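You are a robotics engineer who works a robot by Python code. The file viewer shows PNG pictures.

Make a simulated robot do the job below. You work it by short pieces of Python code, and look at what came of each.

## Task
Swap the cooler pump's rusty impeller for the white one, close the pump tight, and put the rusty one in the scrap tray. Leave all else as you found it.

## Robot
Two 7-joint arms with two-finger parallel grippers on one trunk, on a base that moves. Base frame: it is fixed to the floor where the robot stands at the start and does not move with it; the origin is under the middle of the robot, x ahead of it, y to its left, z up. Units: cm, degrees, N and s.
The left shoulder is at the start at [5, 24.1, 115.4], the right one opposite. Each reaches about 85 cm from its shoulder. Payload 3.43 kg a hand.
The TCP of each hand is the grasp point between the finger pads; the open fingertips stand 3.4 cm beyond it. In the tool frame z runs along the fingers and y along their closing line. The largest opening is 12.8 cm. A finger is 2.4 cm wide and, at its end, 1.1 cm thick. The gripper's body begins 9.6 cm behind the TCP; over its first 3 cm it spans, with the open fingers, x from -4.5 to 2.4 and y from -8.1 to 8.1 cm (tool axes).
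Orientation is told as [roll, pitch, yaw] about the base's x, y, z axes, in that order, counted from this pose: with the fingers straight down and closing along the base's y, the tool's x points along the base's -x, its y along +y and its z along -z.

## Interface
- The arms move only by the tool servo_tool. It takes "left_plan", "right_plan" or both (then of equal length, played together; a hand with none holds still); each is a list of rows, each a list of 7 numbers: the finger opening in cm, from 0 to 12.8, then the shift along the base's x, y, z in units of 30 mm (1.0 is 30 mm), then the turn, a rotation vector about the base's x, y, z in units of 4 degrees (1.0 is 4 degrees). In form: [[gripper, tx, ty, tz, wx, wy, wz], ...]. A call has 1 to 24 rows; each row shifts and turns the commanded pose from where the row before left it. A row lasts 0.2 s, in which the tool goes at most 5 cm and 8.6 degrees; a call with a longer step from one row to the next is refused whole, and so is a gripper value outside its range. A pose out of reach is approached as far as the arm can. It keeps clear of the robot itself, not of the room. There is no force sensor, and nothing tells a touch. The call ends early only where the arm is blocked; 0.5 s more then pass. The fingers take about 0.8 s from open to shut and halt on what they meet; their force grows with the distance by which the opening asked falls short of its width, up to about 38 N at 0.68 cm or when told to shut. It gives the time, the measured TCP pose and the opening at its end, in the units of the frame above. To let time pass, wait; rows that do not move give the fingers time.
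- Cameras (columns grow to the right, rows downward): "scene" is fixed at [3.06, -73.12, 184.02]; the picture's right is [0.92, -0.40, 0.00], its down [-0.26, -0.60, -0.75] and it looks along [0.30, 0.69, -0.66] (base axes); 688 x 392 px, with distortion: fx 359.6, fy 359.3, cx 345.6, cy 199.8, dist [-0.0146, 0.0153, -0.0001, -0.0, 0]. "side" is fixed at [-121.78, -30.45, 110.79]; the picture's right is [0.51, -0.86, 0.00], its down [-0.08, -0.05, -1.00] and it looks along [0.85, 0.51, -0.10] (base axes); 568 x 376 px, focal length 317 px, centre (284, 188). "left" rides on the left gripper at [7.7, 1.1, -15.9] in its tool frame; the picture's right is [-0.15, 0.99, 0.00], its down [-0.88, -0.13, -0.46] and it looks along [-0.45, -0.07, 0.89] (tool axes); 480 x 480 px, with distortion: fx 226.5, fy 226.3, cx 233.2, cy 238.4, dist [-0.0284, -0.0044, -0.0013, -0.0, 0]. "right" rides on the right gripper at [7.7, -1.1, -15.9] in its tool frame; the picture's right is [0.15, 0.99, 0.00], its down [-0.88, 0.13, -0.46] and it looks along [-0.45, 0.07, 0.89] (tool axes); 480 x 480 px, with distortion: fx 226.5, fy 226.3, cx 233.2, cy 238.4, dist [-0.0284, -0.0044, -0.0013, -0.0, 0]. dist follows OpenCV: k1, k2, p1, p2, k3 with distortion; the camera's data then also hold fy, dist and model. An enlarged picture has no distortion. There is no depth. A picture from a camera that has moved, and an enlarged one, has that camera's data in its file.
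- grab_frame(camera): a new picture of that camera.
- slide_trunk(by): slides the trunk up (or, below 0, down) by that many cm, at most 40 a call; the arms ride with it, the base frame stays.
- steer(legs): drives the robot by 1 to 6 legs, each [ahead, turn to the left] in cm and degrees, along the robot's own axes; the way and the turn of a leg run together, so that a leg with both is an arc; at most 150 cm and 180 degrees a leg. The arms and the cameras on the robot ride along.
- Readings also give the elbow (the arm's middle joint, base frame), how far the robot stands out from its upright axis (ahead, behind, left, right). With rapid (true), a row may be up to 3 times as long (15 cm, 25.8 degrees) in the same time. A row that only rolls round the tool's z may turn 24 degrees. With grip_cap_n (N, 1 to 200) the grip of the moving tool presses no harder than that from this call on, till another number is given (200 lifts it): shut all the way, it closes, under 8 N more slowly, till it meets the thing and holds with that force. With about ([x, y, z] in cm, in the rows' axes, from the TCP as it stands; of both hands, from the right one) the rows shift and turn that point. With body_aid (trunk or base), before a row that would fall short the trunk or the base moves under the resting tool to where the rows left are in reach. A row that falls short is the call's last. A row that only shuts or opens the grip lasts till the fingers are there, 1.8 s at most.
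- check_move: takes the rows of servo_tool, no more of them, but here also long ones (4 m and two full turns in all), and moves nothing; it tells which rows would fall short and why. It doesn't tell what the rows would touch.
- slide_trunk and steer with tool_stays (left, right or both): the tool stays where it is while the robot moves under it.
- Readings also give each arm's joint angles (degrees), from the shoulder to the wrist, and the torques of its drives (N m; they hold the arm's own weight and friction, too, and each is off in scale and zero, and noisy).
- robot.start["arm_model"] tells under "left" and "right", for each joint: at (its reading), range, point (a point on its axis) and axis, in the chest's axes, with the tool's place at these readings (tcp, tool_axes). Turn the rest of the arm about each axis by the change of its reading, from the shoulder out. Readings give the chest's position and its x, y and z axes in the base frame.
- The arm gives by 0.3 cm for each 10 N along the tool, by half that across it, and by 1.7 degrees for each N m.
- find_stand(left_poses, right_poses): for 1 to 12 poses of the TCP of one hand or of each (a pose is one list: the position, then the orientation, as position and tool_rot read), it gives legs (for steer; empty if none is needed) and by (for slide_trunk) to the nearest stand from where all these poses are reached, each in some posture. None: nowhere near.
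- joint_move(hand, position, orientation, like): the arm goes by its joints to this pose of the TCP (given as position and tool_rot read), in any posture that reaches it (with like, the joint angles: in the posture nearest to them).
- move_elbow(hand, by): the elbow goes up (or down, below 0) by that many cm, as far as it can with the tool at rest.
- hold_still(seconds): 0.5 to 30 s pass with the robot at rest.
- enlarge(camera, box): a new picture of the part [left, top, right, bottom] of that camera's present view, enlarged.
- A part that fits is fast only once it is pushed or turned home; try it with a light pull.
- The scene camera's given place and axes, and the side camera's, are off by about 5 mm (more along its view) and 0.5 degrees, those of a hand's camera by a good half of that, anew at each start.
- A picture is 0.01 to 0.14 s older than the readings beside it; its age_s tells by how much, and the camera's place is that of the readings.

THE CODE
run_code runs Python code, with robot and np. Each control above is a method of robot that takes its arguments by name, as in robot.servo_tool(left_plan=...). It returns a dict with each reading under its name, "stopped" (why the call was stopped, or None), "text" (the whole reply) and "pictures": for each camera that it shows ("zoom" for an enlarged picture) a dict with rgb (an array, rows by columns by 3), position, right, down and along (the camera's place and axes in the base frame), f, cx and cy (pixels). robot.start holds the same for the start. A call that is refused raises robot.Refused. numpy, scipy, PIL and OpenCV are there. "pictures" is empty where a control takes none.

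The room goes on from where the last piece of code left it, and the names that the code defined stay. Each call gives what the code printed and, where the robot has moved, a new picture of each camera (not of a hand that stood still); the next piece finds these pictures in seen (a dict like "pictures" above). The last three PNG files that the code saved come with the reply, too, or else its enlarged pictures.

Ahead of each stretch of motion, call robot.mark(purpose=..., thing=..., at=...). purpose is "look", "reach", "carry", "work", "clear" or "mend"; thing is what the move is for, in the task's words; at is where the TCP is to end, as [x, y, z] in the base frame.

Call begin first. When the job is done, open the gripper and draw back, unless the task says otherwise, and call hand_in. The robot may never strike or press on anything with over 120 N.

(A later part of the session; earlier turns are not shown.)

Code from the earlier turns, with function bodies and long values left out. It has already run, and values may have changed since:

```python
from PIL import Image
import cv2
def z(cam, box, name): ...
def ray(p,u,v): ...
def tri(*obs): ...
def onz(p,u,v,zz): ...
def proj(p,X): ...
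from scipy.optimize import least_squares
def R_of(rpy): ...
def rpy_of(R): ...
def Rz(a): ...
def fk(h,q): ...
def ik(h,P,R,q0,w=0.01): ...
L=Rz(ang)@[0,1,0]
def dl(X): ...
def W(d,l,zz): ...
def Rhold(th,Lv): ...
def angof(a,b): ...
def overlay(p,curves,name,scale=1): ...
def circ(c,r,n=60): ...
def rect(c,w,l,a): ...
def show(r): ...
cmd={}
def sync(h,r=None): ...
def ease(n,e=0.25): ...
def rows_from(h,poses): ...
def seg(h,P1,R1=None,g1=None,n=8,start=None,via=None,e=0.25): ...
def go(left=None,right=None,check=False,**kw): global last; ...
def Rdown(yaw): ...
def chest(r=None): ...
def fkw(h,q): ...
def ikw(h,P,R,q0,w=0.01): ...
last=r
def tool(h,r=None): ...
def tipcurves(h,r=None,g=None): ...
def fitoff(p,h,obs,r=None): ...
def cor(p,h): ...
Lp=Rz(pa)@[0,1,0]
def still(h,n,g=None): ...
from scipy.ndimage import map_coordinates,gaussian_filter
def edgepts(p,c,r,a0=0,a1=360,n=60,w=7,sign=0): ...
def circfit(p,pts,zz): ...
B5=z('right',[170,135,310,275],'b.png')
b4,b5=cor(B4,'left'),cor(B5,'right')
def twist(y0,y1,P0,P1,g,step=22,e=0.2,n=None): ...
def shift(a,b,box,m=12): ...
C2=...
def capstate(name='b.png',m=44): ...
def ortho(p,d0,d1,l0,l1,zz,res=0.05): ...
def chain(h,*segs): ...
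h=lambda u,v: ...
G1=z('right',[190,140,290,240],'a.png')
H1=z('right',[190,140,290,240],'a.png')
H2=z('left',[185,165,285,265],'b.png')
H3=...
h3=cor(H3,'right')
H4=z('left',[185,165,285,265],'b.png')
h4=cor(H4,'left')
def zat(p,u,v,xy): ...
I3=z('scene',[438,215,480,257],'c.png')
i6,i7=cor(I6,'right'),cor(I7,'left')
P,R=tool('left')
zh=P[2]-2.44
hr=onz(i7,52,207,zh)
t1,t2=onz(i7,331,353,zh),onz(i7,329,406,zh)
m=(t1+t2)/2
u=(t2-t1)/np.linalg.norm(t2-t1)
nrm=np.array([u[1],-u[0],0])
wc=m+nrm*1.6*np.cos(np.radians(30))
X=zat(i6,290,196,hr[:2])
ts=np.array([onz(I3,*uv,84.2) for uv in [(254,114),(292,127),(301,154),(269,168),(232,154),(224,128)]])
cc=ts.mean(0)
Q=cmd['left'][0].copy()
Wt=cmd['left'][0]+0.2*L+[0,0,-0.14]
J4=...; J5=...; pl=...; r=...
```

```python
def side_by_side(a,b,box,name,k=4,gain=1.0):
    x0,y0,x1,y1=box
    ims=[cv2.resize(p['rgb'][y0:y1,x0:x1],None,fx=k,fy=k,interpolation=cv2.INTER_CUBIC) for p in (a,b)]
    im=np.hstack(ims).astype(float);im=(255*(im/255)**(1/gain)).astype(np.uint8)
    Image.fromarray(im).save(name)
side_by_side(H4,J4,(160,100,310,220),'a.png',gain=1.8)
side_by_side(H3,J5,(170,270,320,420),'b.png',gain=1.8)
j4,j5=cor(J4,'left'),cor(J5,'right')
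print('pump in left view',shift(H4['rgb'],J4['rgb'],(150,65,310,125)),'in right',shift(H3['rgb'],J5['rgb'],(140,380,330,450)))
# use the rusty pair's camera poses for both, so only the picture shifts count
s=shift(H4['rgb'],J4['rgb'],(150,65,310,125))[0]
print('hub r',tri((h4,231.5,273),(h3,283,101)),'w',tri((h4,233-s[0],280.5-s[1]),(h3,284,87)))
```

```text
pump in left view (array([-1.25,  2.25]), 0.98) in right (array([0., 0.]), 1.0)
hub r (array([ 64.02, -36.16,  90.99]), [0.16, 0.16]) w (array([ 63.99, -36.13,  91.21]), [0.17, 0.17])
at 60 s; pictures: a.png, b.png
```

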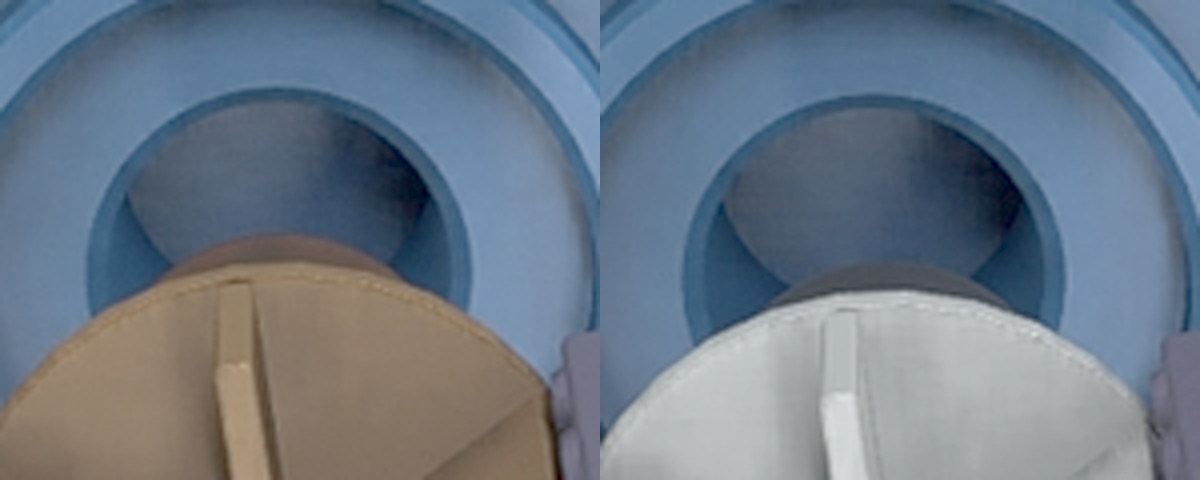

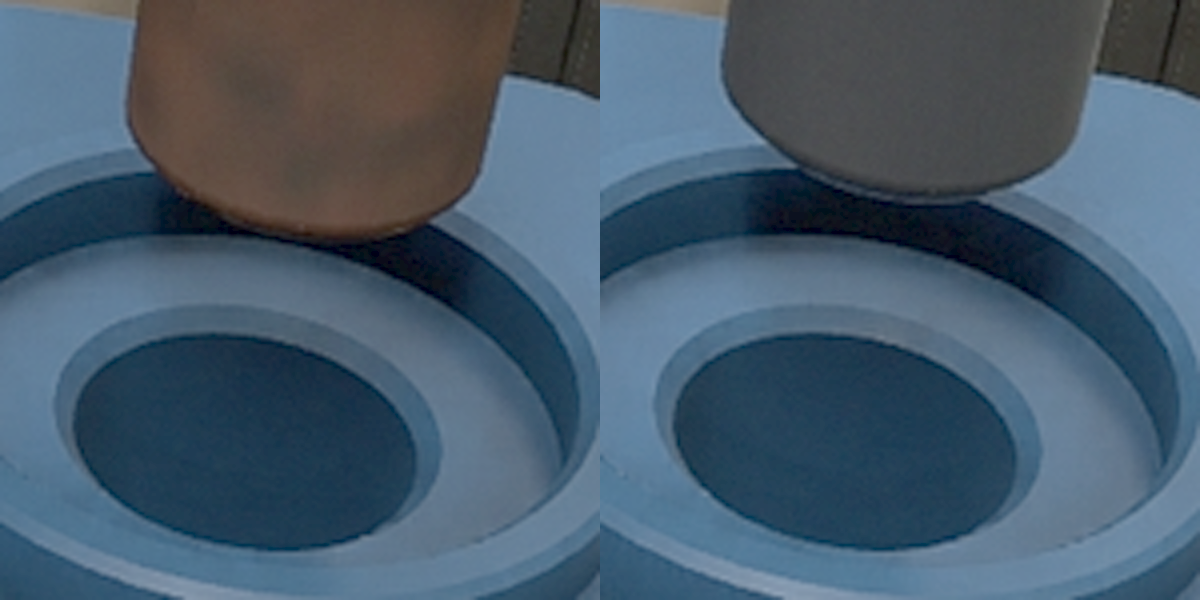

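```python
Q=np.array([64.13,-36.22,91.7])
r=go(seg('left',Q,n=3))
K1=z('left',[185,165,285,265],'a.png')
K2=z('right',[190,140,290,240],'b.png')
k1,k2=cor(K1,'left'),cor(K2,'right')
```

```text
stopped None t 61.0
left [64.03, -36.35, 91.82] [0.2, -0.3, 69.4] 2.81 q [102.0, 5.9, -104.6, 86.0, -76.7, 78.0, -6.0] tau [11.89, 1.18, 8.7, -1.66, -0.2, 0.04, -0.1] el [69.53, -7.49, 121.24]
right [63.56, -37.77, 83.1] [-0.1, 71.0, -110.6] 5.79 q [26.3, 27.9, -32.4, 82.4, -74.1, 74.8, -82.0] tau [11.08, 1.72, 3.62, 2.73, 1.03, -0.02, 0.13] el [25.91, -55.71, 91.16]
[26.54, -13.45, -27.7] [26.58, -13.5, 115.33]
left err [-0.1  -0.13  0.12] [0.35 0.08 0.1 ]
right err [-0.04 -0.06  0.  ] [ 0.01  0.03 -0.21]
at 61 s; pictures: scene, left, side, a.png, b.png
```

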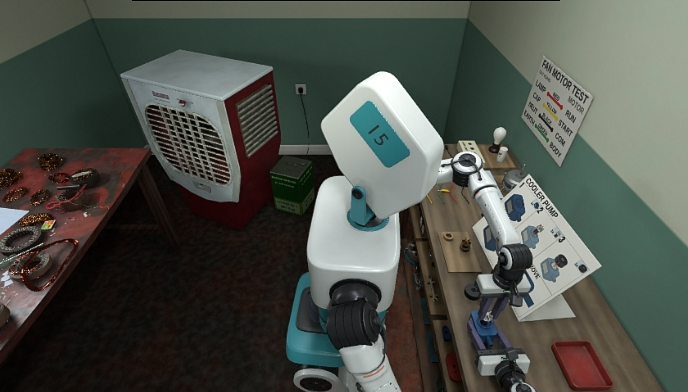

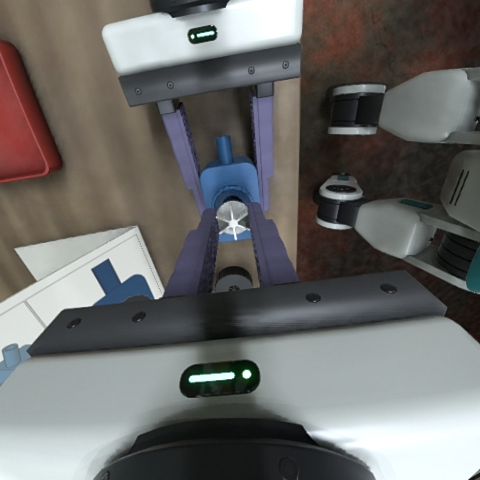

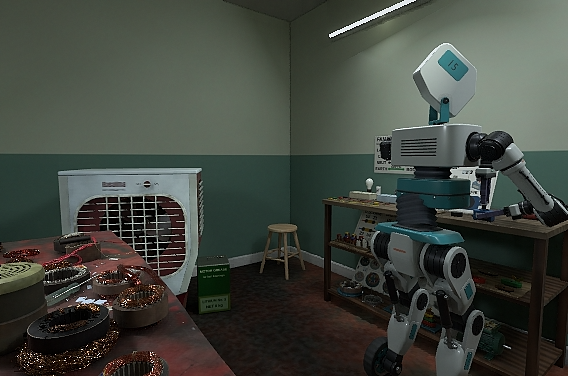

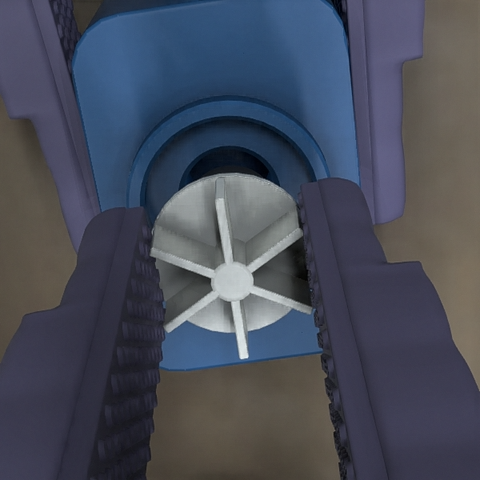

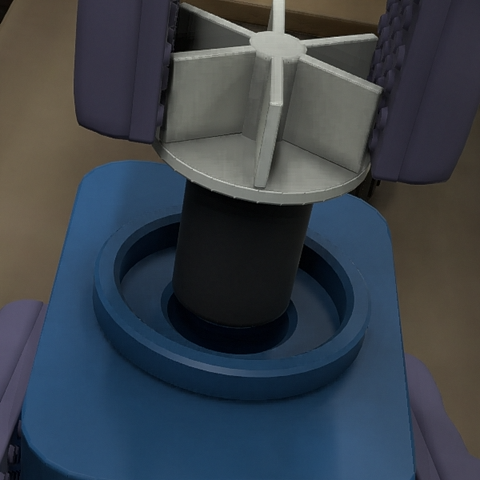

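```python
side_by_side(K1,K1,(160,100,310,220),'a.png',gain=2.2)
side_by_side(K2,K2,(150,240,320,370),'b.png',k=3,gain=2.2)
hw,e=tri((k1,233,280.5),(k2,277,46));print('white hub',hw,e)
print('rusty seated hub',tri((cor(H2,'left'),231.5,273),(cor(H1,'right'),245.5,227)))
# neck centre in each view
for nm,p,a0,a1 in (('k1',k1,185,320),('H2',cor(H2,'left'),205,300),('h4',h4,185,320)):
    c=np.r_[hw[:2],85.35]
    print(nm,circfit(p,edgepts(p,c,2.2,a0=a0,a1=a1,n=40,w=4),85.35))
overlay(k2,[circ(hw-[0,0,3.95],0.95),circ(np.r_[hw[:2],85.0],1.15),circ(np.r_[hw[:2],85.35],2.2)],'c.png',2)
overlay(k1,[circ(hw-[0,0,3.95],0.95),circ(np.r_[hw[:2],85.0],1.15),circ(np.r_[hw[:2],85.35],2.2)],'a.png',2)
```

```text
white hub [ 64.12 -36.13  89.38] [0.08, 0.08]
rusty seated hub (array([ 64.03, -36.48,  86.77]), [0.07, 0.07])
k1 (array([ 64.09, -36.17,   2.24]), np.float64(0.00434412837815934))
H2 (array([ 64.47, -35.3 ,   3.02]), np.float64(0.022504005684963024))
h4 (array([ 63.99, -36.43,   1.94]), np.float64(0.019314285062272507))
at 61 s; pictures: b.png, c.png, a.png
```

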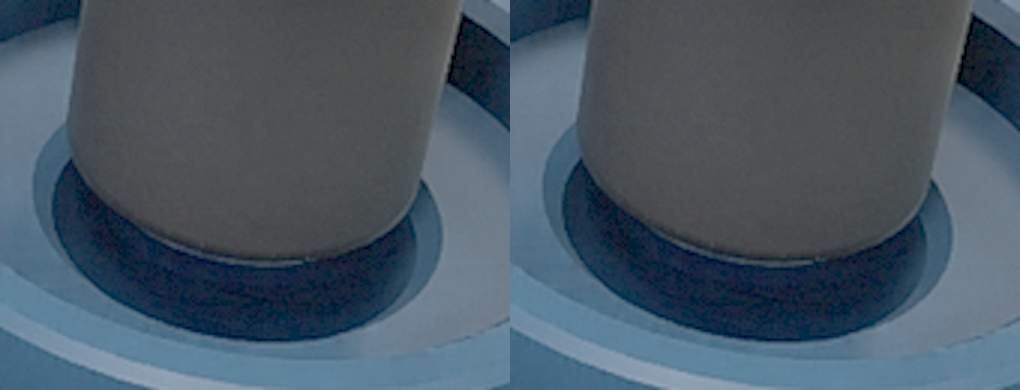

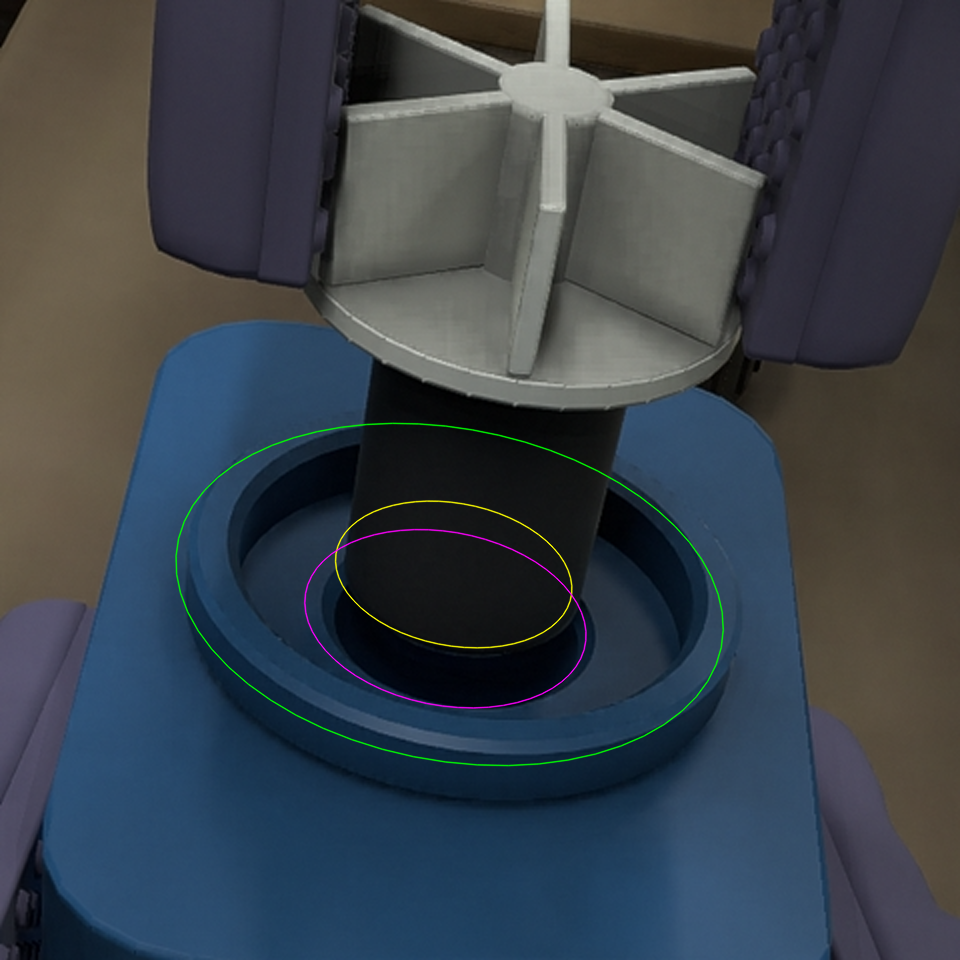

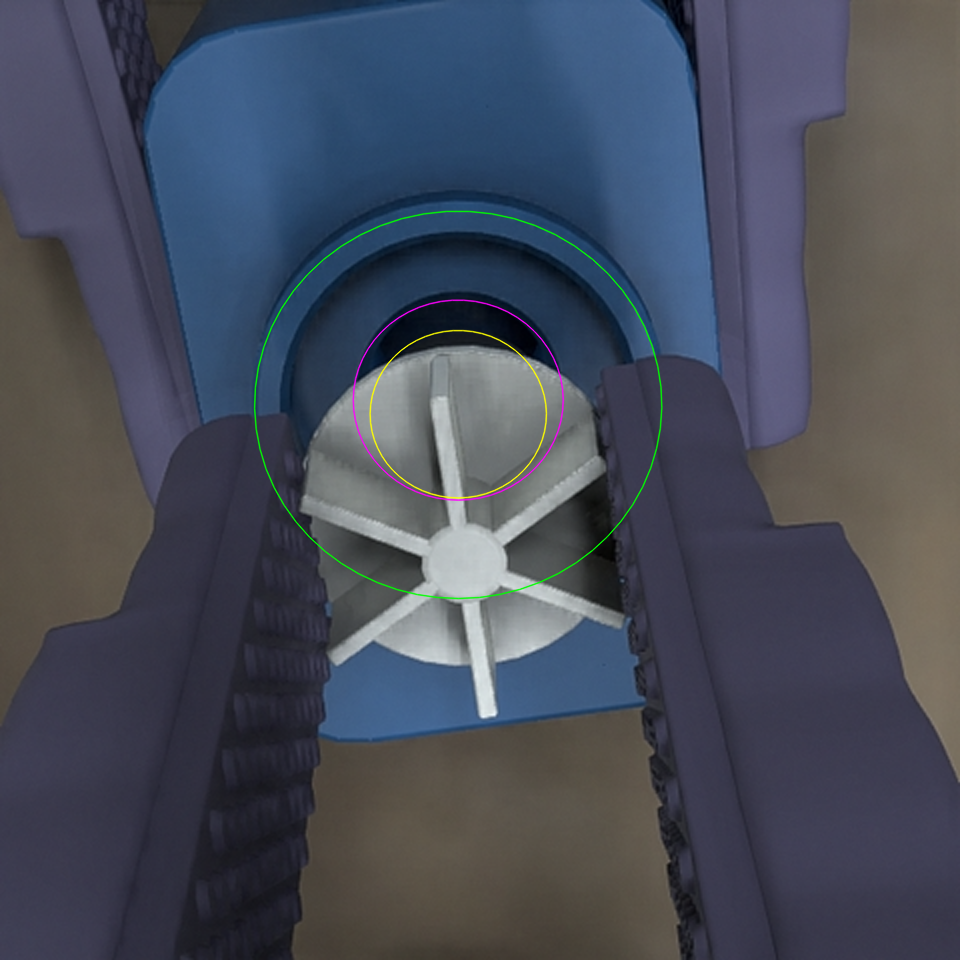

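```python
robot.mark(purpose='work',thing='white impeller (into the pump)',at=[64.12,-36.25,88.8])
Q=np.array([64.12,-36.25,90.8])
r=go(seg('left',Q,n=3,e=0))
K3=z('left',[185,165,285,265],'a.png')
s=shift(K1['rgb'],K3['rgb'],(200,245,270,320));print('in hand',s)
if abs(r['left_position'][2]-Q[2])<0.22 and np.abs(s[0]).max()<3:
    Q=np.array([64.12,-36.24,88.8])
    r=go(seg('left',Q,n=5))
    K3=z('left',[185,165,285,265],'a.png')
    print('in hand',shift(K1['rgb'],K3['rgb'],(200,245,270,320)))
K4=z('right',[190,140,290,240],'b.png')
side_by_side(H1,K4,(110,150,370,410),'c.png',k=2,gain=1.3)
```

```text
stopped None t 61.9
left [64.02, -36.27, 90.78] [-0.2, 0.2, 69.4] 2.81 q [101.2, 6.0, -105.3, 86.5, -77.9, 76.7, -5.4] tau [10.76, 1.68, 7.85, -1.07, 0.58, 0.57, -0.13] el [69.9, -7.4, 120.98]
right [63.56, -37.77, 83.1] [-0.1, 71.0, -110.6] 5.79 q [26.3, 27.9, -32.4, 82.4, -74.1, 74.8, -81.9] tau [10.76, 2.52, 3.63, 2.88, 0.93, -0.19, 0.08] el [25.91, -55.71, 91.16]
[26.54, -13.45, -27.7] [26.58, -13.52, 115.33]
left err [-0.1  -0.02 -0.02] [-0.26 -0.12  0.1 ]
right err [-0.04 -0.06  0.  ] [ 0.01  0.03 -0.21]
in hand (array([0., 0.]), 1.0)
stopped None t 63.2
left [64.1, -36.4, 89.08] [0.1, -0.1, 69.6] 2.81 q [99.3, 5.4, -106.5, 85.8, -79.3, 75.4, -5.4] tau [10.93, 1.45, 7.19, -1.97, -0.14, -0.03, -0.23] el [69.82, -7.9, 120.01]
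right [63.56, -37.77, 83.1] [-0.1, 71.0, -110.6] 5.79 q [26.3, 27.9, -32.4, 82.3, -74.1, 74.8, -82.0] tau [10.41, 1.73, 3.85, 3.14, 1.17, -0.13, -0.03] el [25.88, -55.8, 91.04]
[26.54, -13.45, -27.7] [26.55, -13.48, 115.34]
left err [-0.02 -0.16  0.28] [0.13 0.06 0.3 ]
right err [-0.04 -0.06  0.  ] [ 0.01  0.03 -0.21]
in hand (array([0., 0.]), 1.0)
at 63 s; pictures: scene, left, side, a.png, b.png, c.png
```

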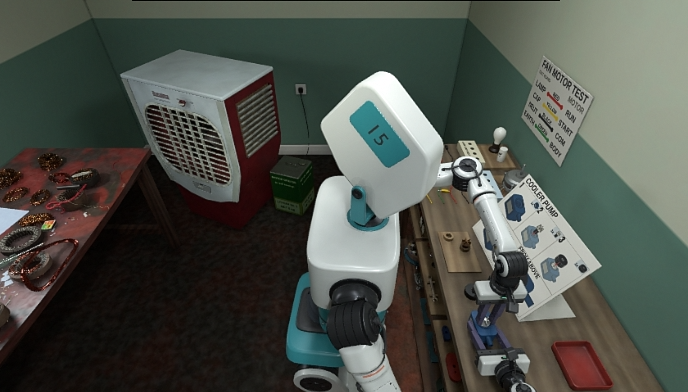

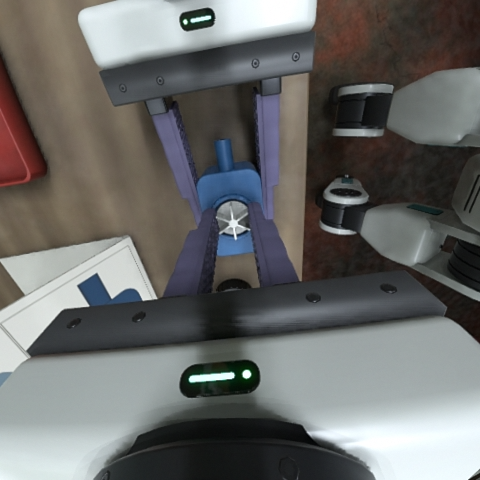

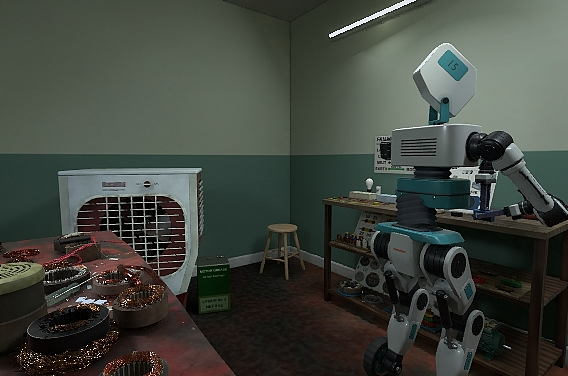

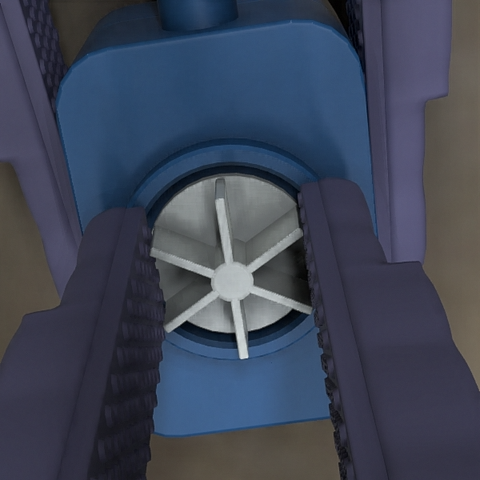

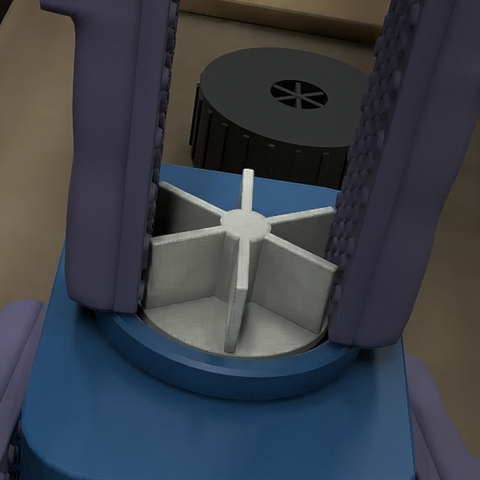

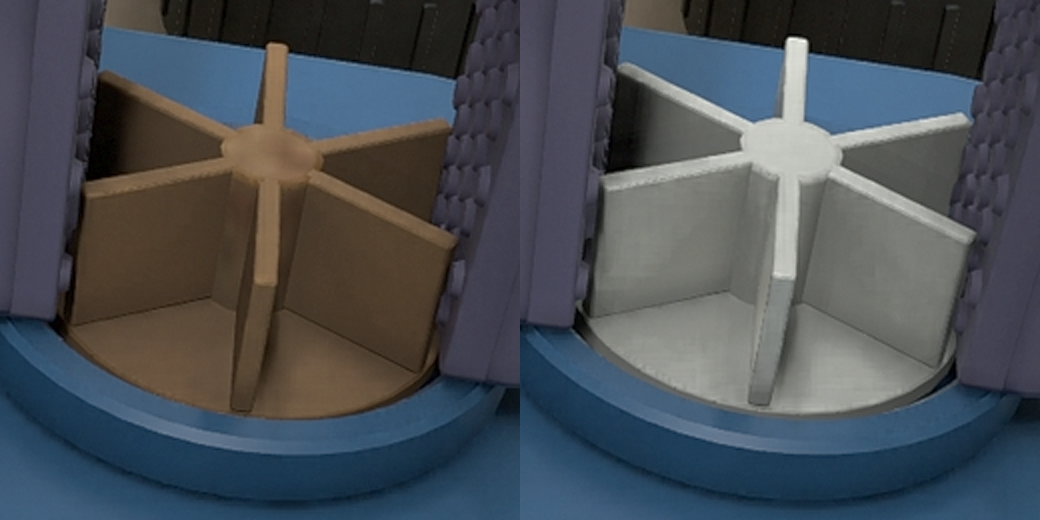

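```python
Q=np.array([64.12,-36.26,88.92])
robot.mark(purpose='clear',thing='white impeller',at=[64.12,-36.26,91.2])
r=go([(Q,Rdown(69.3),4.8)]*2)
K5=z('right',[190,140,290,240],'b.png')
side_by_side(G1,K5,(110,150,370,410),'c.png',k=2,gain=1.3)
print(shift(K4['rgb'],K5['rgb'],(215,205,275,300)))
```

```text
stopped None t 64.1
left [64.06, -36.4, 88.76] [0.1, -0.1, 69.6] 4.78 q [99.2, 5.4, -106.6, 85.8, -79.3, 75.3, -5.4] tau [11.74, 0.68, 8.77, -1.44, -0.07, 0.13, -0.03] el [69.95, -7.62, 119.82]
right [63.56, -37.77, 83.1] [-0.1, 71.0, -110.6] 5.79 q [26.3, 27.9, -32.4, 82.4, -74.1, 74.8, -82.0] tau [10.65, 1.75, 3.79, 2.96, 1.08, -0.11, 0.02] el [26.01, -55.65, 90.84]
[26.54, -13.45, -27.7] [26.57, -13.5, 115.32]
left err [-0.06 -0.14 -0.16] [0.13 0.06 0.3 ]
right err [-0.04 -0.06  0.  ] [ 0.01  0.03 -0.21]
(array([-0.5,  1.5]), 0.99)
at 64 s; pictures: scene, left, side, b.png, c.png
```

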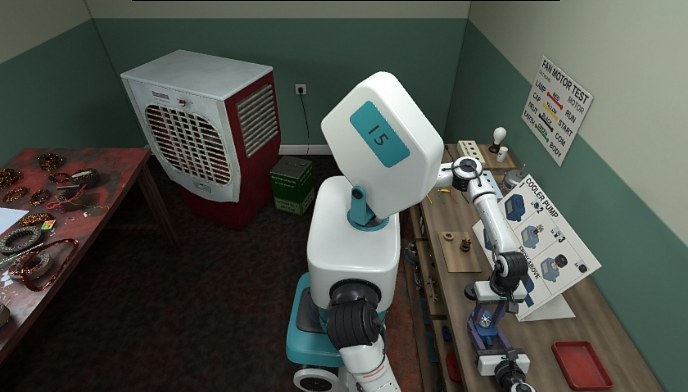

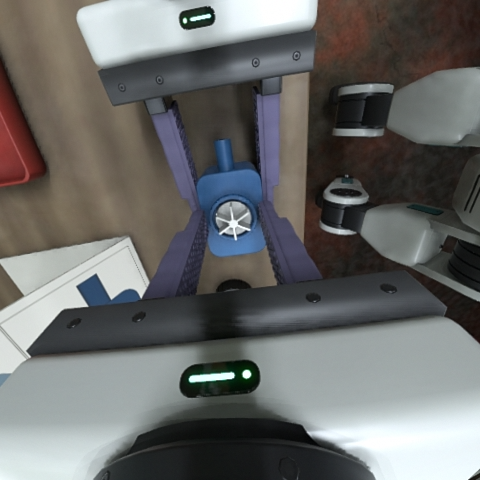

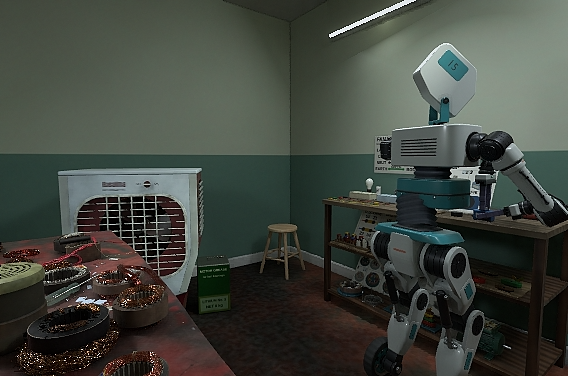

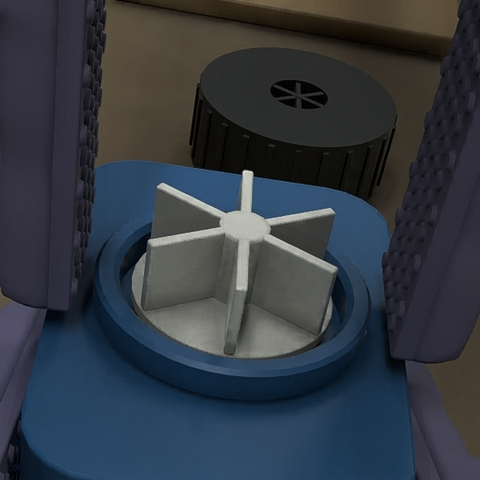

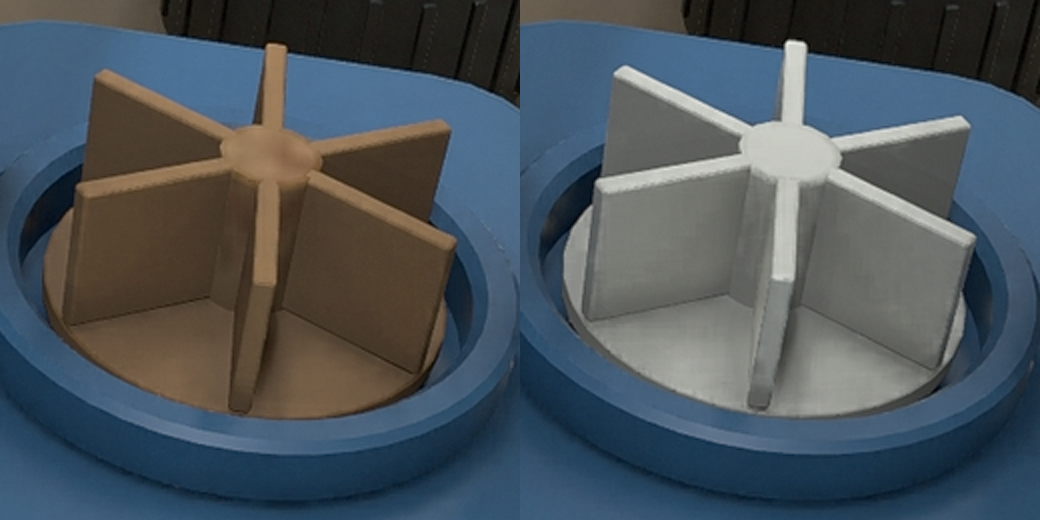

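```python
Q=cmd['left'][0].copy()
Pc=np.array([70.6,-24.1,83.98])
robot.mark(purpose='reach',thing='pump cap',at=[float(x) for x in Pc])
pl=[(Q+[0,0,0.7],Rdown(69.3),4.8),(Q+[0,0,1.8],Rdown(69.3),7.4)]
pl+=seg('left',Pc,Rdown(69.3),7.4,n=11,start=pl[-1],via=[Q+[0,0,6],np.r_[Pc[:2],94.5],np.r_[Pc[:2],88.0]],e=0.12)
print(np.array([dl(p[0]) for p in pl]))
r=go(pl)
M1=z('left',[165,140,305,280],'a.png')
m1=cor(M1,'left');P,R=tool('left')
c=np.r_[Pc[:2],P[2]-1.85];print(circfit(m1,edgepts(m1,c,2.67),c[2]))
```

```text
[[73.19 -8.32 89.62]
 [73.19 -8.32 90.72]
 [73.22 -8.04 91.64]
 [73.34 -6.66 92.67]
 [73.52 -4.59 93.15]
 [73.73 -2.23 93.09]
 [73.93  0.06 92.54]
 [74.11  2.06 91.54]
 [74.25  3.62 90.17]
 [74.34  4.65 88.55]
 [74.39  5.21 86.78]
 [74.4   5.39 85.01]
 [74.4   5.4  83.98]]
stopped None t 67.1
left [70.59, -24.14, 84.14] [0.1, -0.1, 69.5] 7.41 q [96.6, 27.7, -113.1, 100.8, -87.7, 69.4, -11.6] tau [10.76, 1.31, 8.45, -0.27, -0.11, 0.05, -0.09] el [73.14, 3.94, 118.18]
right [63.56, -37.77, 83.1] [-0.1, 71.0, -110.6] 5.79 q [26.1, 27.7, -32.5, 81.8, -74.1, 74.8, -82.6] tau [10.88, 1.75, 3.73, 2.65, 1.15, -0.05, 0.05] el [25.91, -55.66, 91.49]
[26.54, -13.45, -27.7] [26.64, -13.58, 115.72]
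left err [-0.01 -0.04  0.16] [0.13 0.06 0.2 ]
right err [-0.04 -0.06  0.  ] [ 0.01  0.03 -0.21]
(array([ 70.46, -24.21,   2.67]), np.float64(0.061527284804721694))
at 67 s; pictures: scene, left, side, a.png
```

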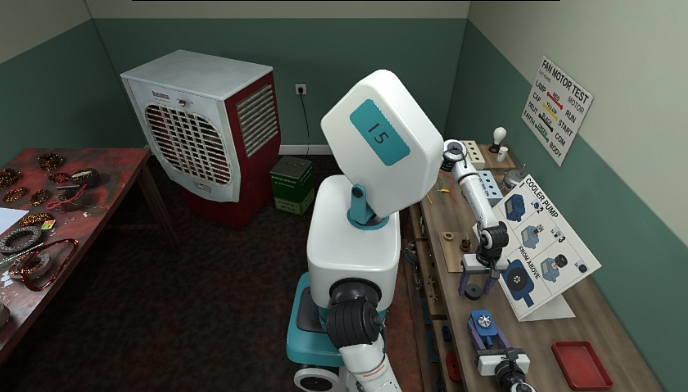

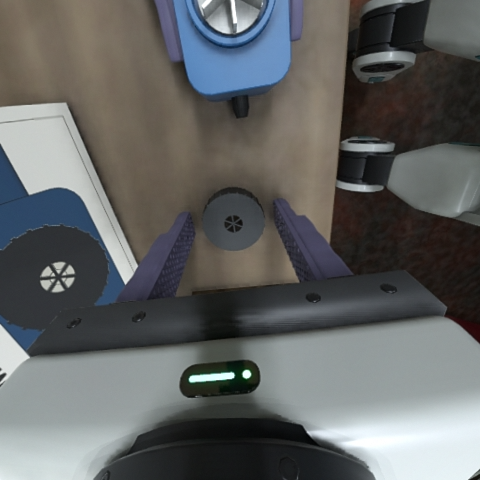

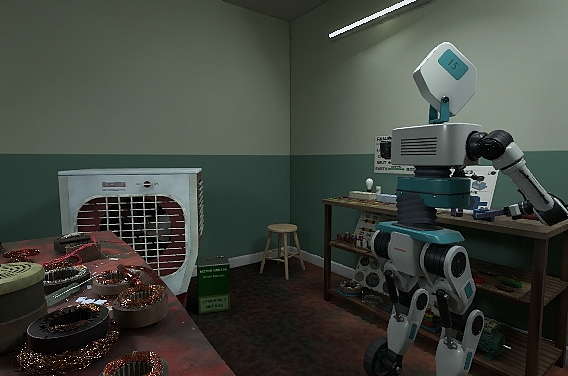

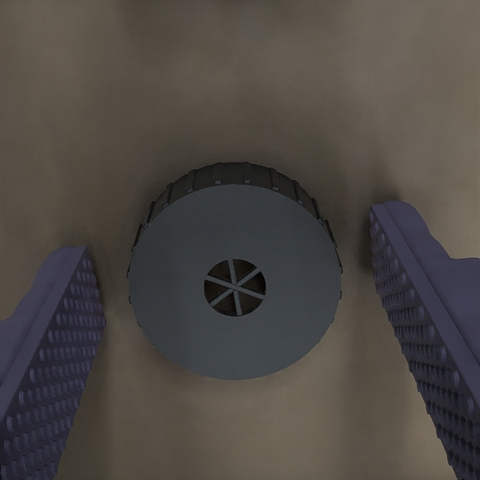

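```python
r=go(still('left',1,0.0),grip_cap_n=200)
if 5.0<r['left_opening']<5.6:
    Hv=np.array([64.12,-36.26,91.6])
    robot.mark(purpose='carry',thing='pump cap (onto the pump)',at=[64.12,-36.26,89.4])
    pl=seg('left',Hv,Rdown(69.3),0.0,n=12,via=[Pc+[0,0,6],Pc+[0,0,12],Hv+3*L+[0,0,3.5],Hv+[0,0,1.5]],e=0.2)
    print(np.array([dl(p[0]) for p in pl]))
    r=go(pl)
    M2=z('left',[165,140,305,280],'a.png')
    M3=z('right',[170,115,310,255],'b.png')
```

```text
stopped None t 68.3
left [70.57, -24.12, 84.19] [0.2, -0.2, 69.5] 5.27 q [96.7, 27.7, -113.1, 100.9, -87.7, 69.4, -11.6] tau [11.71, 0.23, 8.71, -0.56, 0.0, 0.14, -0.13] el [73.14, 3.94, 118.18]
right [63.56, -37.77, 83.1] [-0.1, 71.0, -110.6] 5.79 q [26.1, 27.7, -32.5, 81.8, -74.1, 74.8, -82.6] tau [10.77, 1.6, 3.82, 2.64, 1.13, -0.02, 0.07] el [25.91, -55.66, 91.49]
[26.54, -13.45, -27.7] [26.64, -13.58, 115.72]
left err [-0.03 -0.02  0.21] [0.26 0.12 0.2 ]
right err [-0.04 -0.06  0.  ] [ 0.01  0.03 -0.21]
[[74.4   5.39 85.26]
 [74.38  5.23 87.61]
 [74.32  4.59 89.96]
 [74.19  3.36 91.81]
 [74.01  1.6  93.09]
 [73.8  -0.52 93.81]
 [73.59 -2.78 94.01]
 [73.41 -4.9  93.79]
 [73.28 -6.63 93.27]
 [73.21 -7.79 92.58]
 [73.19 -8.27 91.93]
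 [73.19 -8.32 91.6 ]]
stopped None t 71.1
left [64.09, -36.39, 91.66] [0.1, -0.1, 69.5] 5.27 q [102.0, 5.6, -105.0, 85.9, -76.8, 77.5, -5.9] tau [11.83, 2.32, 8.76, -1.8, -0.11, 0.05, -0.05] el [69.81, -7.44, 121.31]
right [63.57, -37.77, 83.1] [-0.1, 71.0, -110.6] 5.79 q [26.2, 27.9, -32.4, 82.2, -74.1, 74.8, -82.1] tau [10.64, 1.66, 3.82, 2.67, 1.22, -0.04, -0.01] el [26.02, -55.75, 91.13]
[26.54, -13.45, -27.7] [26.53, -13.58, 115.5]
left err [-0.03 -0.13  0.06] [0.13 0.06 0.2 ]
right err [-0.03 -0.06  0.  ] [ 0.01  0.03 -0.21]
at 71 s; pictures: scene, left, side, a.png, b.png
```

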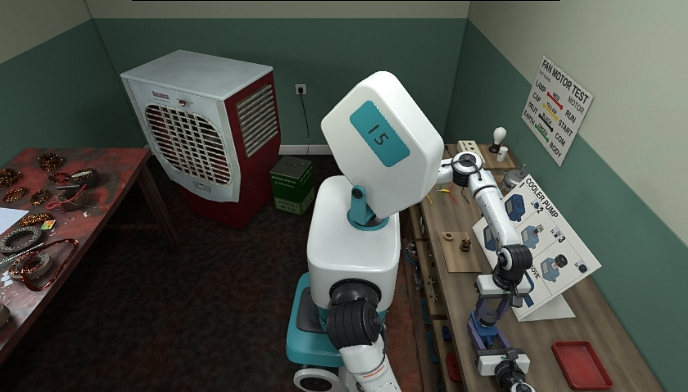

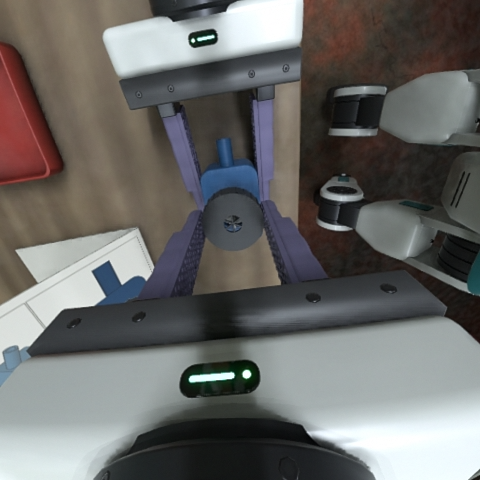

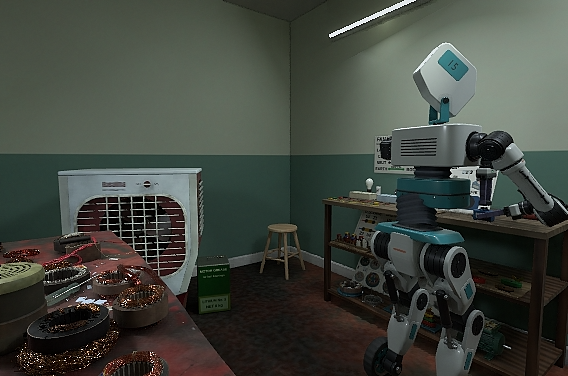

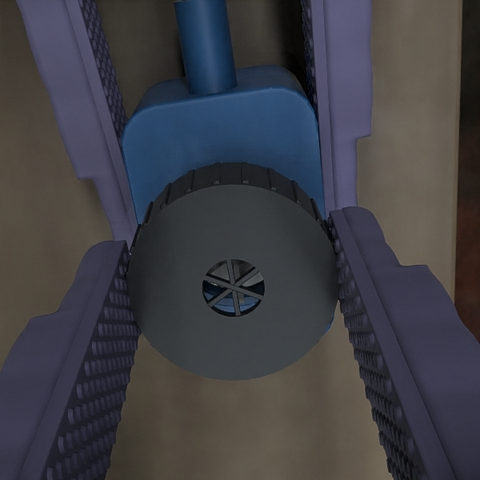

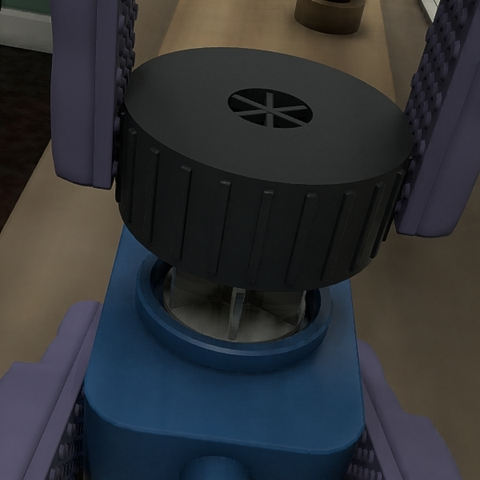

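```python
def inpump(p):
    q=dict(p)
    for k in ('position','right','down','along'): q[k]=b5[k]
    return q
def capfit(p,uv,zguess,a0=0,a1=360):
    q=inpump(p);c=onz(q,*uv,zguess);pts=edgepts(q,c,2.667,a0=a0,a1=a1,n=90,w=6)
    def f(x):
        X=np.array([onz(q,u,v,x[2])[:2] for u,v in pts]);return np.linalg.norm(X-x[:2],axis=1)-2.667
    s=least_squares(f,c,loss='cauchy',f_scale=0.015);return s.x,np.median(abs(s.fun))
ref=capfit(B5,(248,157),87.2);print('tight',ref)
print('660',capfit(C2,(251,140),87.6))
print('now',capfit(M3,(270,108),89.8))
q=inpump(M3)
for zz in (89.6,89.7,89.8,89.9): print(zz,onz(q,270,108,zz)-onz(inpump(B5),248,157,87.2))
M4=z('left',[185,165,285,265],'c.png')
print('pump in left view vs K1',shift(K1['rgb'],M4['rgb'],(90,14,340,70),m=14))
```

```text
tight (array([ 64.28, -36.27,  87.2 ]), np.float64(0.010561689591815249))
660 (array([ 64.27, -36.28,  87.6 ]), np.float64(0.012274017078895971))
now (array([ 64.16, -36.52,  89.81]), np.float64(0.01482037758748267))
89.6 [0.08 0.2  2.4 ]
89.7 [-0.02 -0.01  2.5 ]
89.8 [-0.12 -0.22  2.6 ]
89.9 [-0.22 -0.44  2.7 ]
pump in left view vs K1 (array([ 1.75, 12.  ]), 0.55)
at 71 s; pictures: c.png
```

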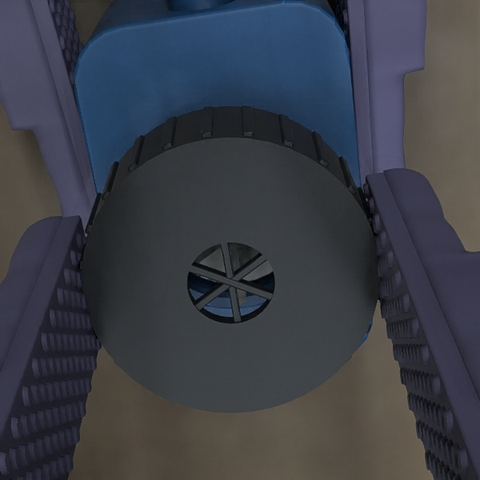

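```python
Q=np.array([64.24,-35.98,89.75])
r=go(seg('left',Q,n=4,via=[Q+[0,0,1.0]]))
M5=z('right',[170,135,310,275],'b.png')
print('now',capfit(M5,(253,131),87.95))
```

```text
stopped None t 72.2
left [64.23, -36.08, 89.78] [0.2, -0.1, 69.5] 5.27 q [100.3, 6.1, -106.3, 86.5, -78.4, 75.8, -5.6] tau [12.45, 1.59, 8.96, -1.41, -0.15, 0.04, -0.06] el [69.86, -7.38, 120.65]
right [63.57, -37.77, 83.1] [-0.1, 71.0, -110.6] 5.79 q [26.2, 27.9, -32.4, 82.2, -74.1, 74.8, -82.1] tau [10.61, 1.94, 3.85, 2.77, 1.22, -0.02, 0.01] el [26.02, -55.75, 91.13]
[26.54, -13.45, -27.7] [26.53, -13.59, 115.5]
left err [-0.01 -0.1   0.03] [0.16 0.15 0.2 ]
right err [-0.03 -0.06  0.  ] [ 0.01  0.03 -0.21]
now (array([ 64.07, -36.76,  88.19]), np.float64(0.04961245212901244))
at 72 s; pictures: scene, left, side, b.png
```

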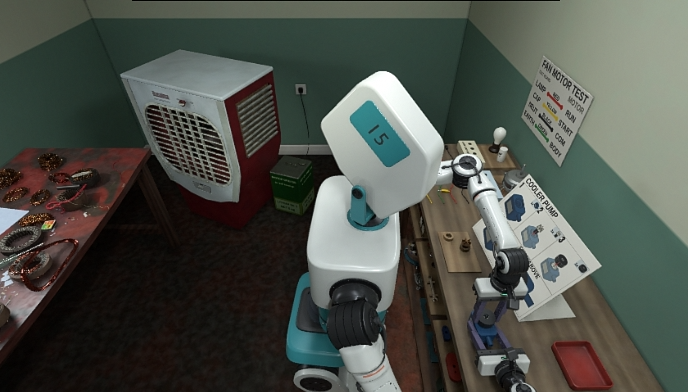

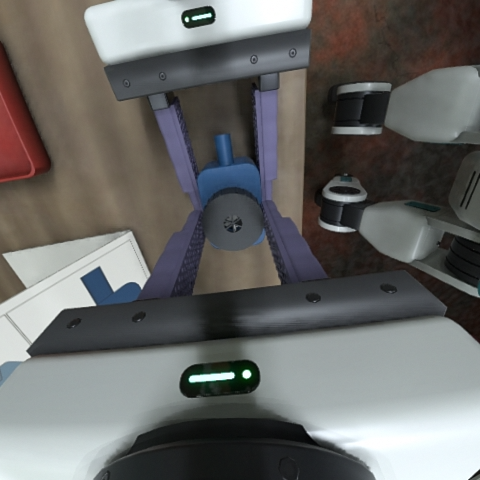

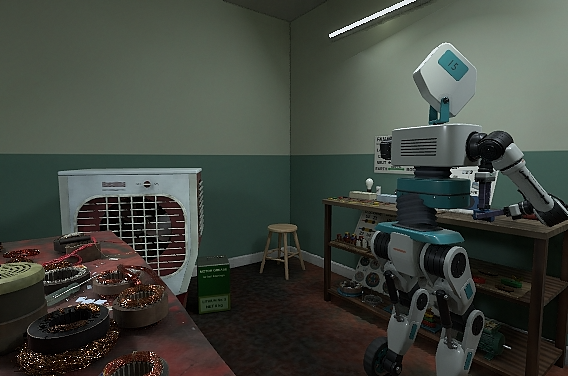

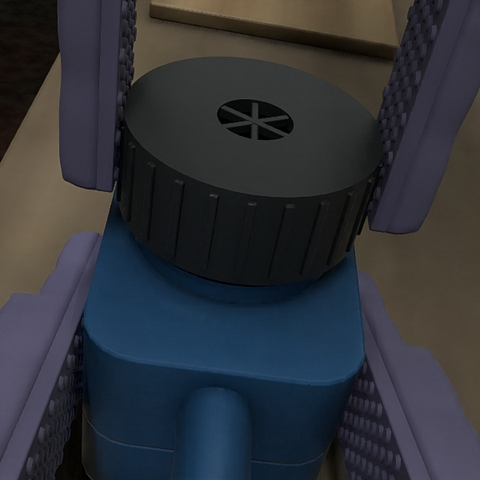

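```python
for zz in (87.9,88.05): print('now',capfit(M5,(255.5,119.5),zz))
q=inpump(M5)
for zz in (87.8,87.9,88.0,88.1): print(zz,onz(q,255.5,119.5,zz)-onz(inpump(B5),248,157,87.2))
```

```text
now (array([ 64.38, -36.08,  87.94]), np.float64(0.010377517706537942))
now (array([ 64.38, -36.09,  87.95]), np.float64(0.009991693827678949))
87.8 [0.21 0.43 0.6 ]
87.9 [0.13 0.26 0.7 ]
88.0 [0.05 0.09 0.8 ]
88.1 [-0.03 -0.07  0.9 ]
at 72 s; pictures: none, as the robot has not moved
```

```python
M6=z('left',[185,145,285,245],'a.png')
m6,k3=cor(M6,'left'),cor(K3,'left')
def edge_line(p,pts0,zz):
    # refine along image columns, return 3D points on plane zz
    g=gaussian_filter(p['rgb'].astype(float),(1,2,0));out=[]
    for u,v in pts0:
        col=g[int(v)-9:int(v)+10,int(u)];d=np.linalg.norm(np.gradient(col,axis=0),axis=1);i=d[1:-1].argmax()+1
        o=(d[i-1]-d[i+1])/(2*(d[i-1]-2*d[i]+d[i+1]));out.append(onz(p,u,int(v)-9+i+o,zz))
    return np.array(out)
zp=84.9
E0=edge_line(k3,[(130,46),(160,40),(250,26),(280,22)],zp)
uv=proj(m6,E0);E1_=edge_line(m6,uv,zp);print(uv)
wax=onz(k3,233,280.5,89.08-2.3)
P,R=tool('left');cax=onz(m6,231,282+20*4.7,P[2]-1.85)
c,e=circfit(m6,edgepts(m6,cax,2.667,a0=170,a1=330),P[2]-1.85);print(cax,c,e)
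print('edge-axis K3',(E0-wax)@Lp,'edge-cap now',(E1_-np.r_[c[:2],0])@Lp)
side_by_side(K3,M6,(40,0,400,200),'b.png',k=2,gain=1.5)
```

```text
[[140.52 111.26]
 [169.45 106.79]
 [256.23  93.68]
 [285.15  89.31]]
[ 64.12 -36.19  87.93] [ 64.22 -36.07   2.75] 0.012150825136869159
edge-axis K3 [-4.01 -4.01 -3.99 -3.99] edge-cap now [-4.39 -4.39 -4.38 -4.38]
at 72 s; pictures: a.png, b.png
```

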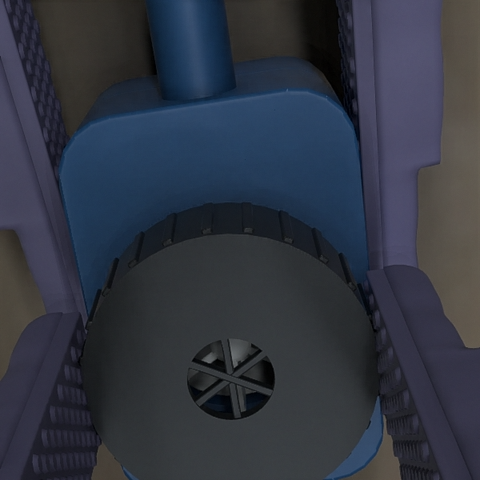

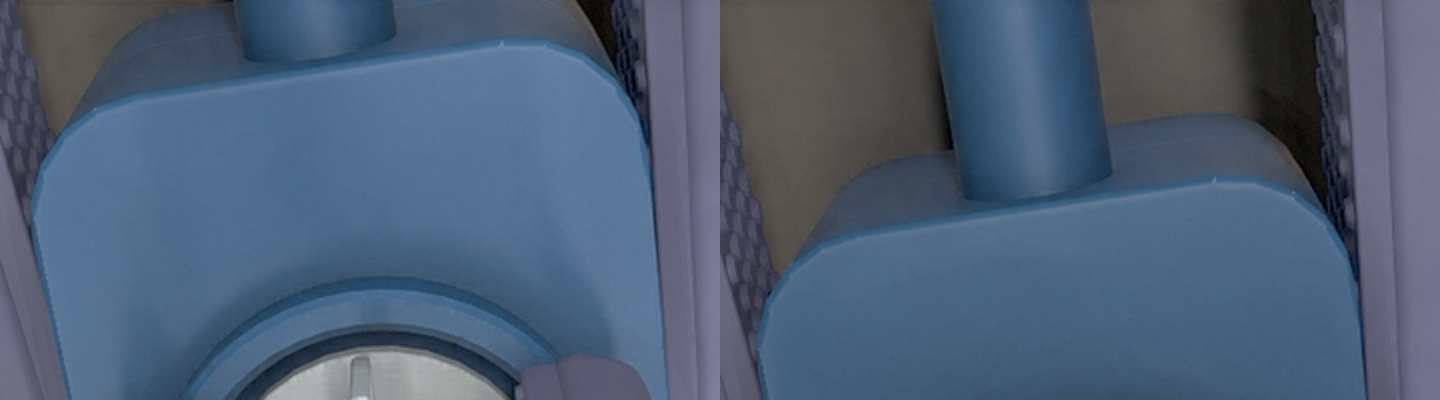

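```python
Q=np.array([64.17,-36.15,89.33])
r=go([(np.array([64.17,-36.15,89.65]),Rdown(69.3),0.0),(Q,Rdown(69.3),0.0)])
M7=z('right',[170,135,310,275],'b.png')
def holec(p):
    g=cv2.GaussianBlur(cv2.cvtColor(p['rgb'],cv2.COLOR_RGB2GRAY),(0,0),1).astype(np.float32)
    t=cv2.GaussianBlur(cv2.cvtColor(B5['rgb'],cv2.COLOR_RGB2GRAY),(0,0),1).astype(np.float32)[130:184,205:292]
    res=cv2.matchTemplate(cv2.GaussianBlur(g,(0,0),3)[80:200,190:310],cv2.GaussianBlur(t,(0,0),3),cv2.TM_CCOEFF_NORMED);_,mx,_,loc=cv2.minMaxLoc(res)
    return loc[0]+190+43,loc[1]+80+27
uv=holec(M7);print(uv,capfit(M7,uv,87.65))
print('vs 660',shift(C2['rgb'],M7['rgb'],(170,70,330,110),m=14))
```

```text
stopped None t 72.9
left [64.01, -36.27, 89.52] [0.1, -0.1, 69.5] 5.27 q [99.9, 5.6, -106.5, 86.0, -78.7, 75.5, -5.6] tau [10.67, 1.71, 8.19, -2.12, -0.22, 0.01, -0.17] el [70.01, -7.72, 120.22]
right [63.57, -37.77, 83.1] [-0.1, 71.0, -110.6] 5.79 q [26.2, 27.9, -32.4, 82.2, -74.1, 74.8, -82.2] tau [11.52, 1.72, 3.29, 2.8, 1.02, 0.15, 0.22] el [26.02, -55.75, 91.13]
[26.54, -13.45, -27.7] [26.51, -13.56, 115.51]
left err [-0.16 -0.12  0.19] [0.13 0.06 0.2 ]
right err [-0.03 -0.06  0.  ] [ 0.01  0.03 -0.21]
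(251, 138) (array([ 64.27, -36.28,  87.64]), np.float64(0.01054325812398682))
vs 660 (array([ 0. , -1.5]), 0.98)
at 73 s; pictures: scene, left, side, b.png
```

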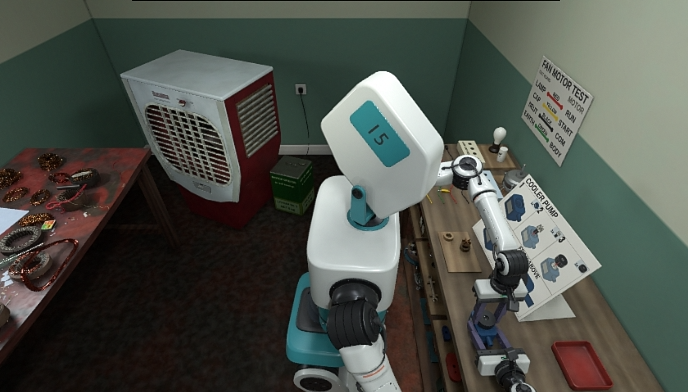

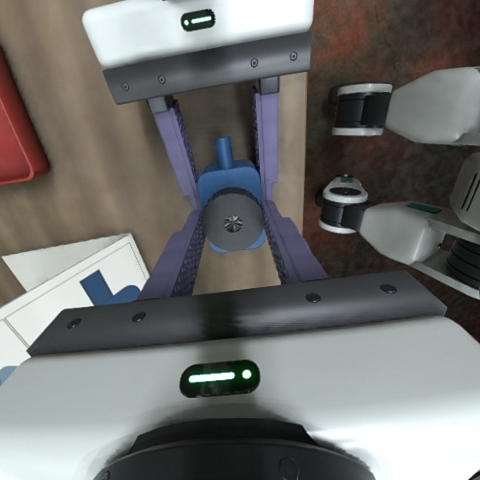

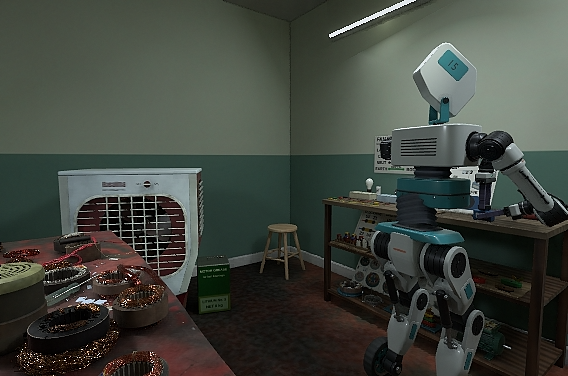

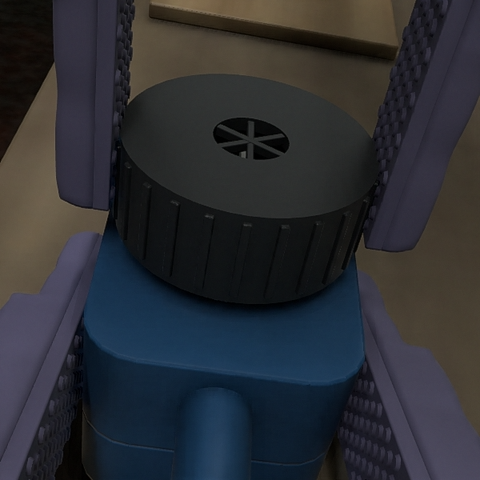

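```python
robot.mark(purpose='work',thing='pump cap (screw on)',at=[64.17,-36.27,89.25])
P1=np.array([64.17,-36.27,89.25])
r=go(twist(69.3,-90.7,cmd['left'][0],P1,0.0,n=10,e=0.25))
def capz(name='b.png',zg=87.5):
    p=z('right',[170,135,310,275],name);uv=holec(p);print('cap',uv,capfit(p,uv,zg),'top edge shift vs tight',shift(B5['rgb'],p['rgb'],(190,85,290,112),m=24),'pump',shift(B5['rgb'],p['rgb'],(160,360,270,430)));return p
N1=capz()
```

```text
stopped None t 75.3
left [64.11, -36.31, 89.36] [0.1, 0.2, -90.6] 5.27 q [94.7, 6.5, -100.6, 85.8, -84.6, 80.7, -164.7] tau [11.6, -0.17, 9.86, -1.41, -0.05, -0.41, -0.2] el [70.25, -7.32, 117.76]
right [63.57, -37.8, 83.1] [-0.1, 71.1, -110.6] 5.79 q [26.1, 27.7, -32.4, 81.7, -74.0, 74.9, -82.7] tau [11.16, 1.18, 3.11, 3.05, 1.0, 0.14, 0.16] el [25.83, -55.57, 91.31]
[26.54, -13.45, -27.7] [26.51, -13.52, 115.62]
left err [-0.06 -0.04  0.11] [ 0.2 -0.1  0.1]
right err [-0.03 -0.09  0.  ] [ 0.11 -0.   -0.21]
cap (251, 143) (array([ 64.28, -36.29,  87.55]), np.float64(0.01387518349248329)) top edge shift vs tight (array([  1.25, -14.  ]), 0.99) pump (array([0.5, 0. ]), 0.99)
at 75 s; pictures: scene, left, side, b.png
```

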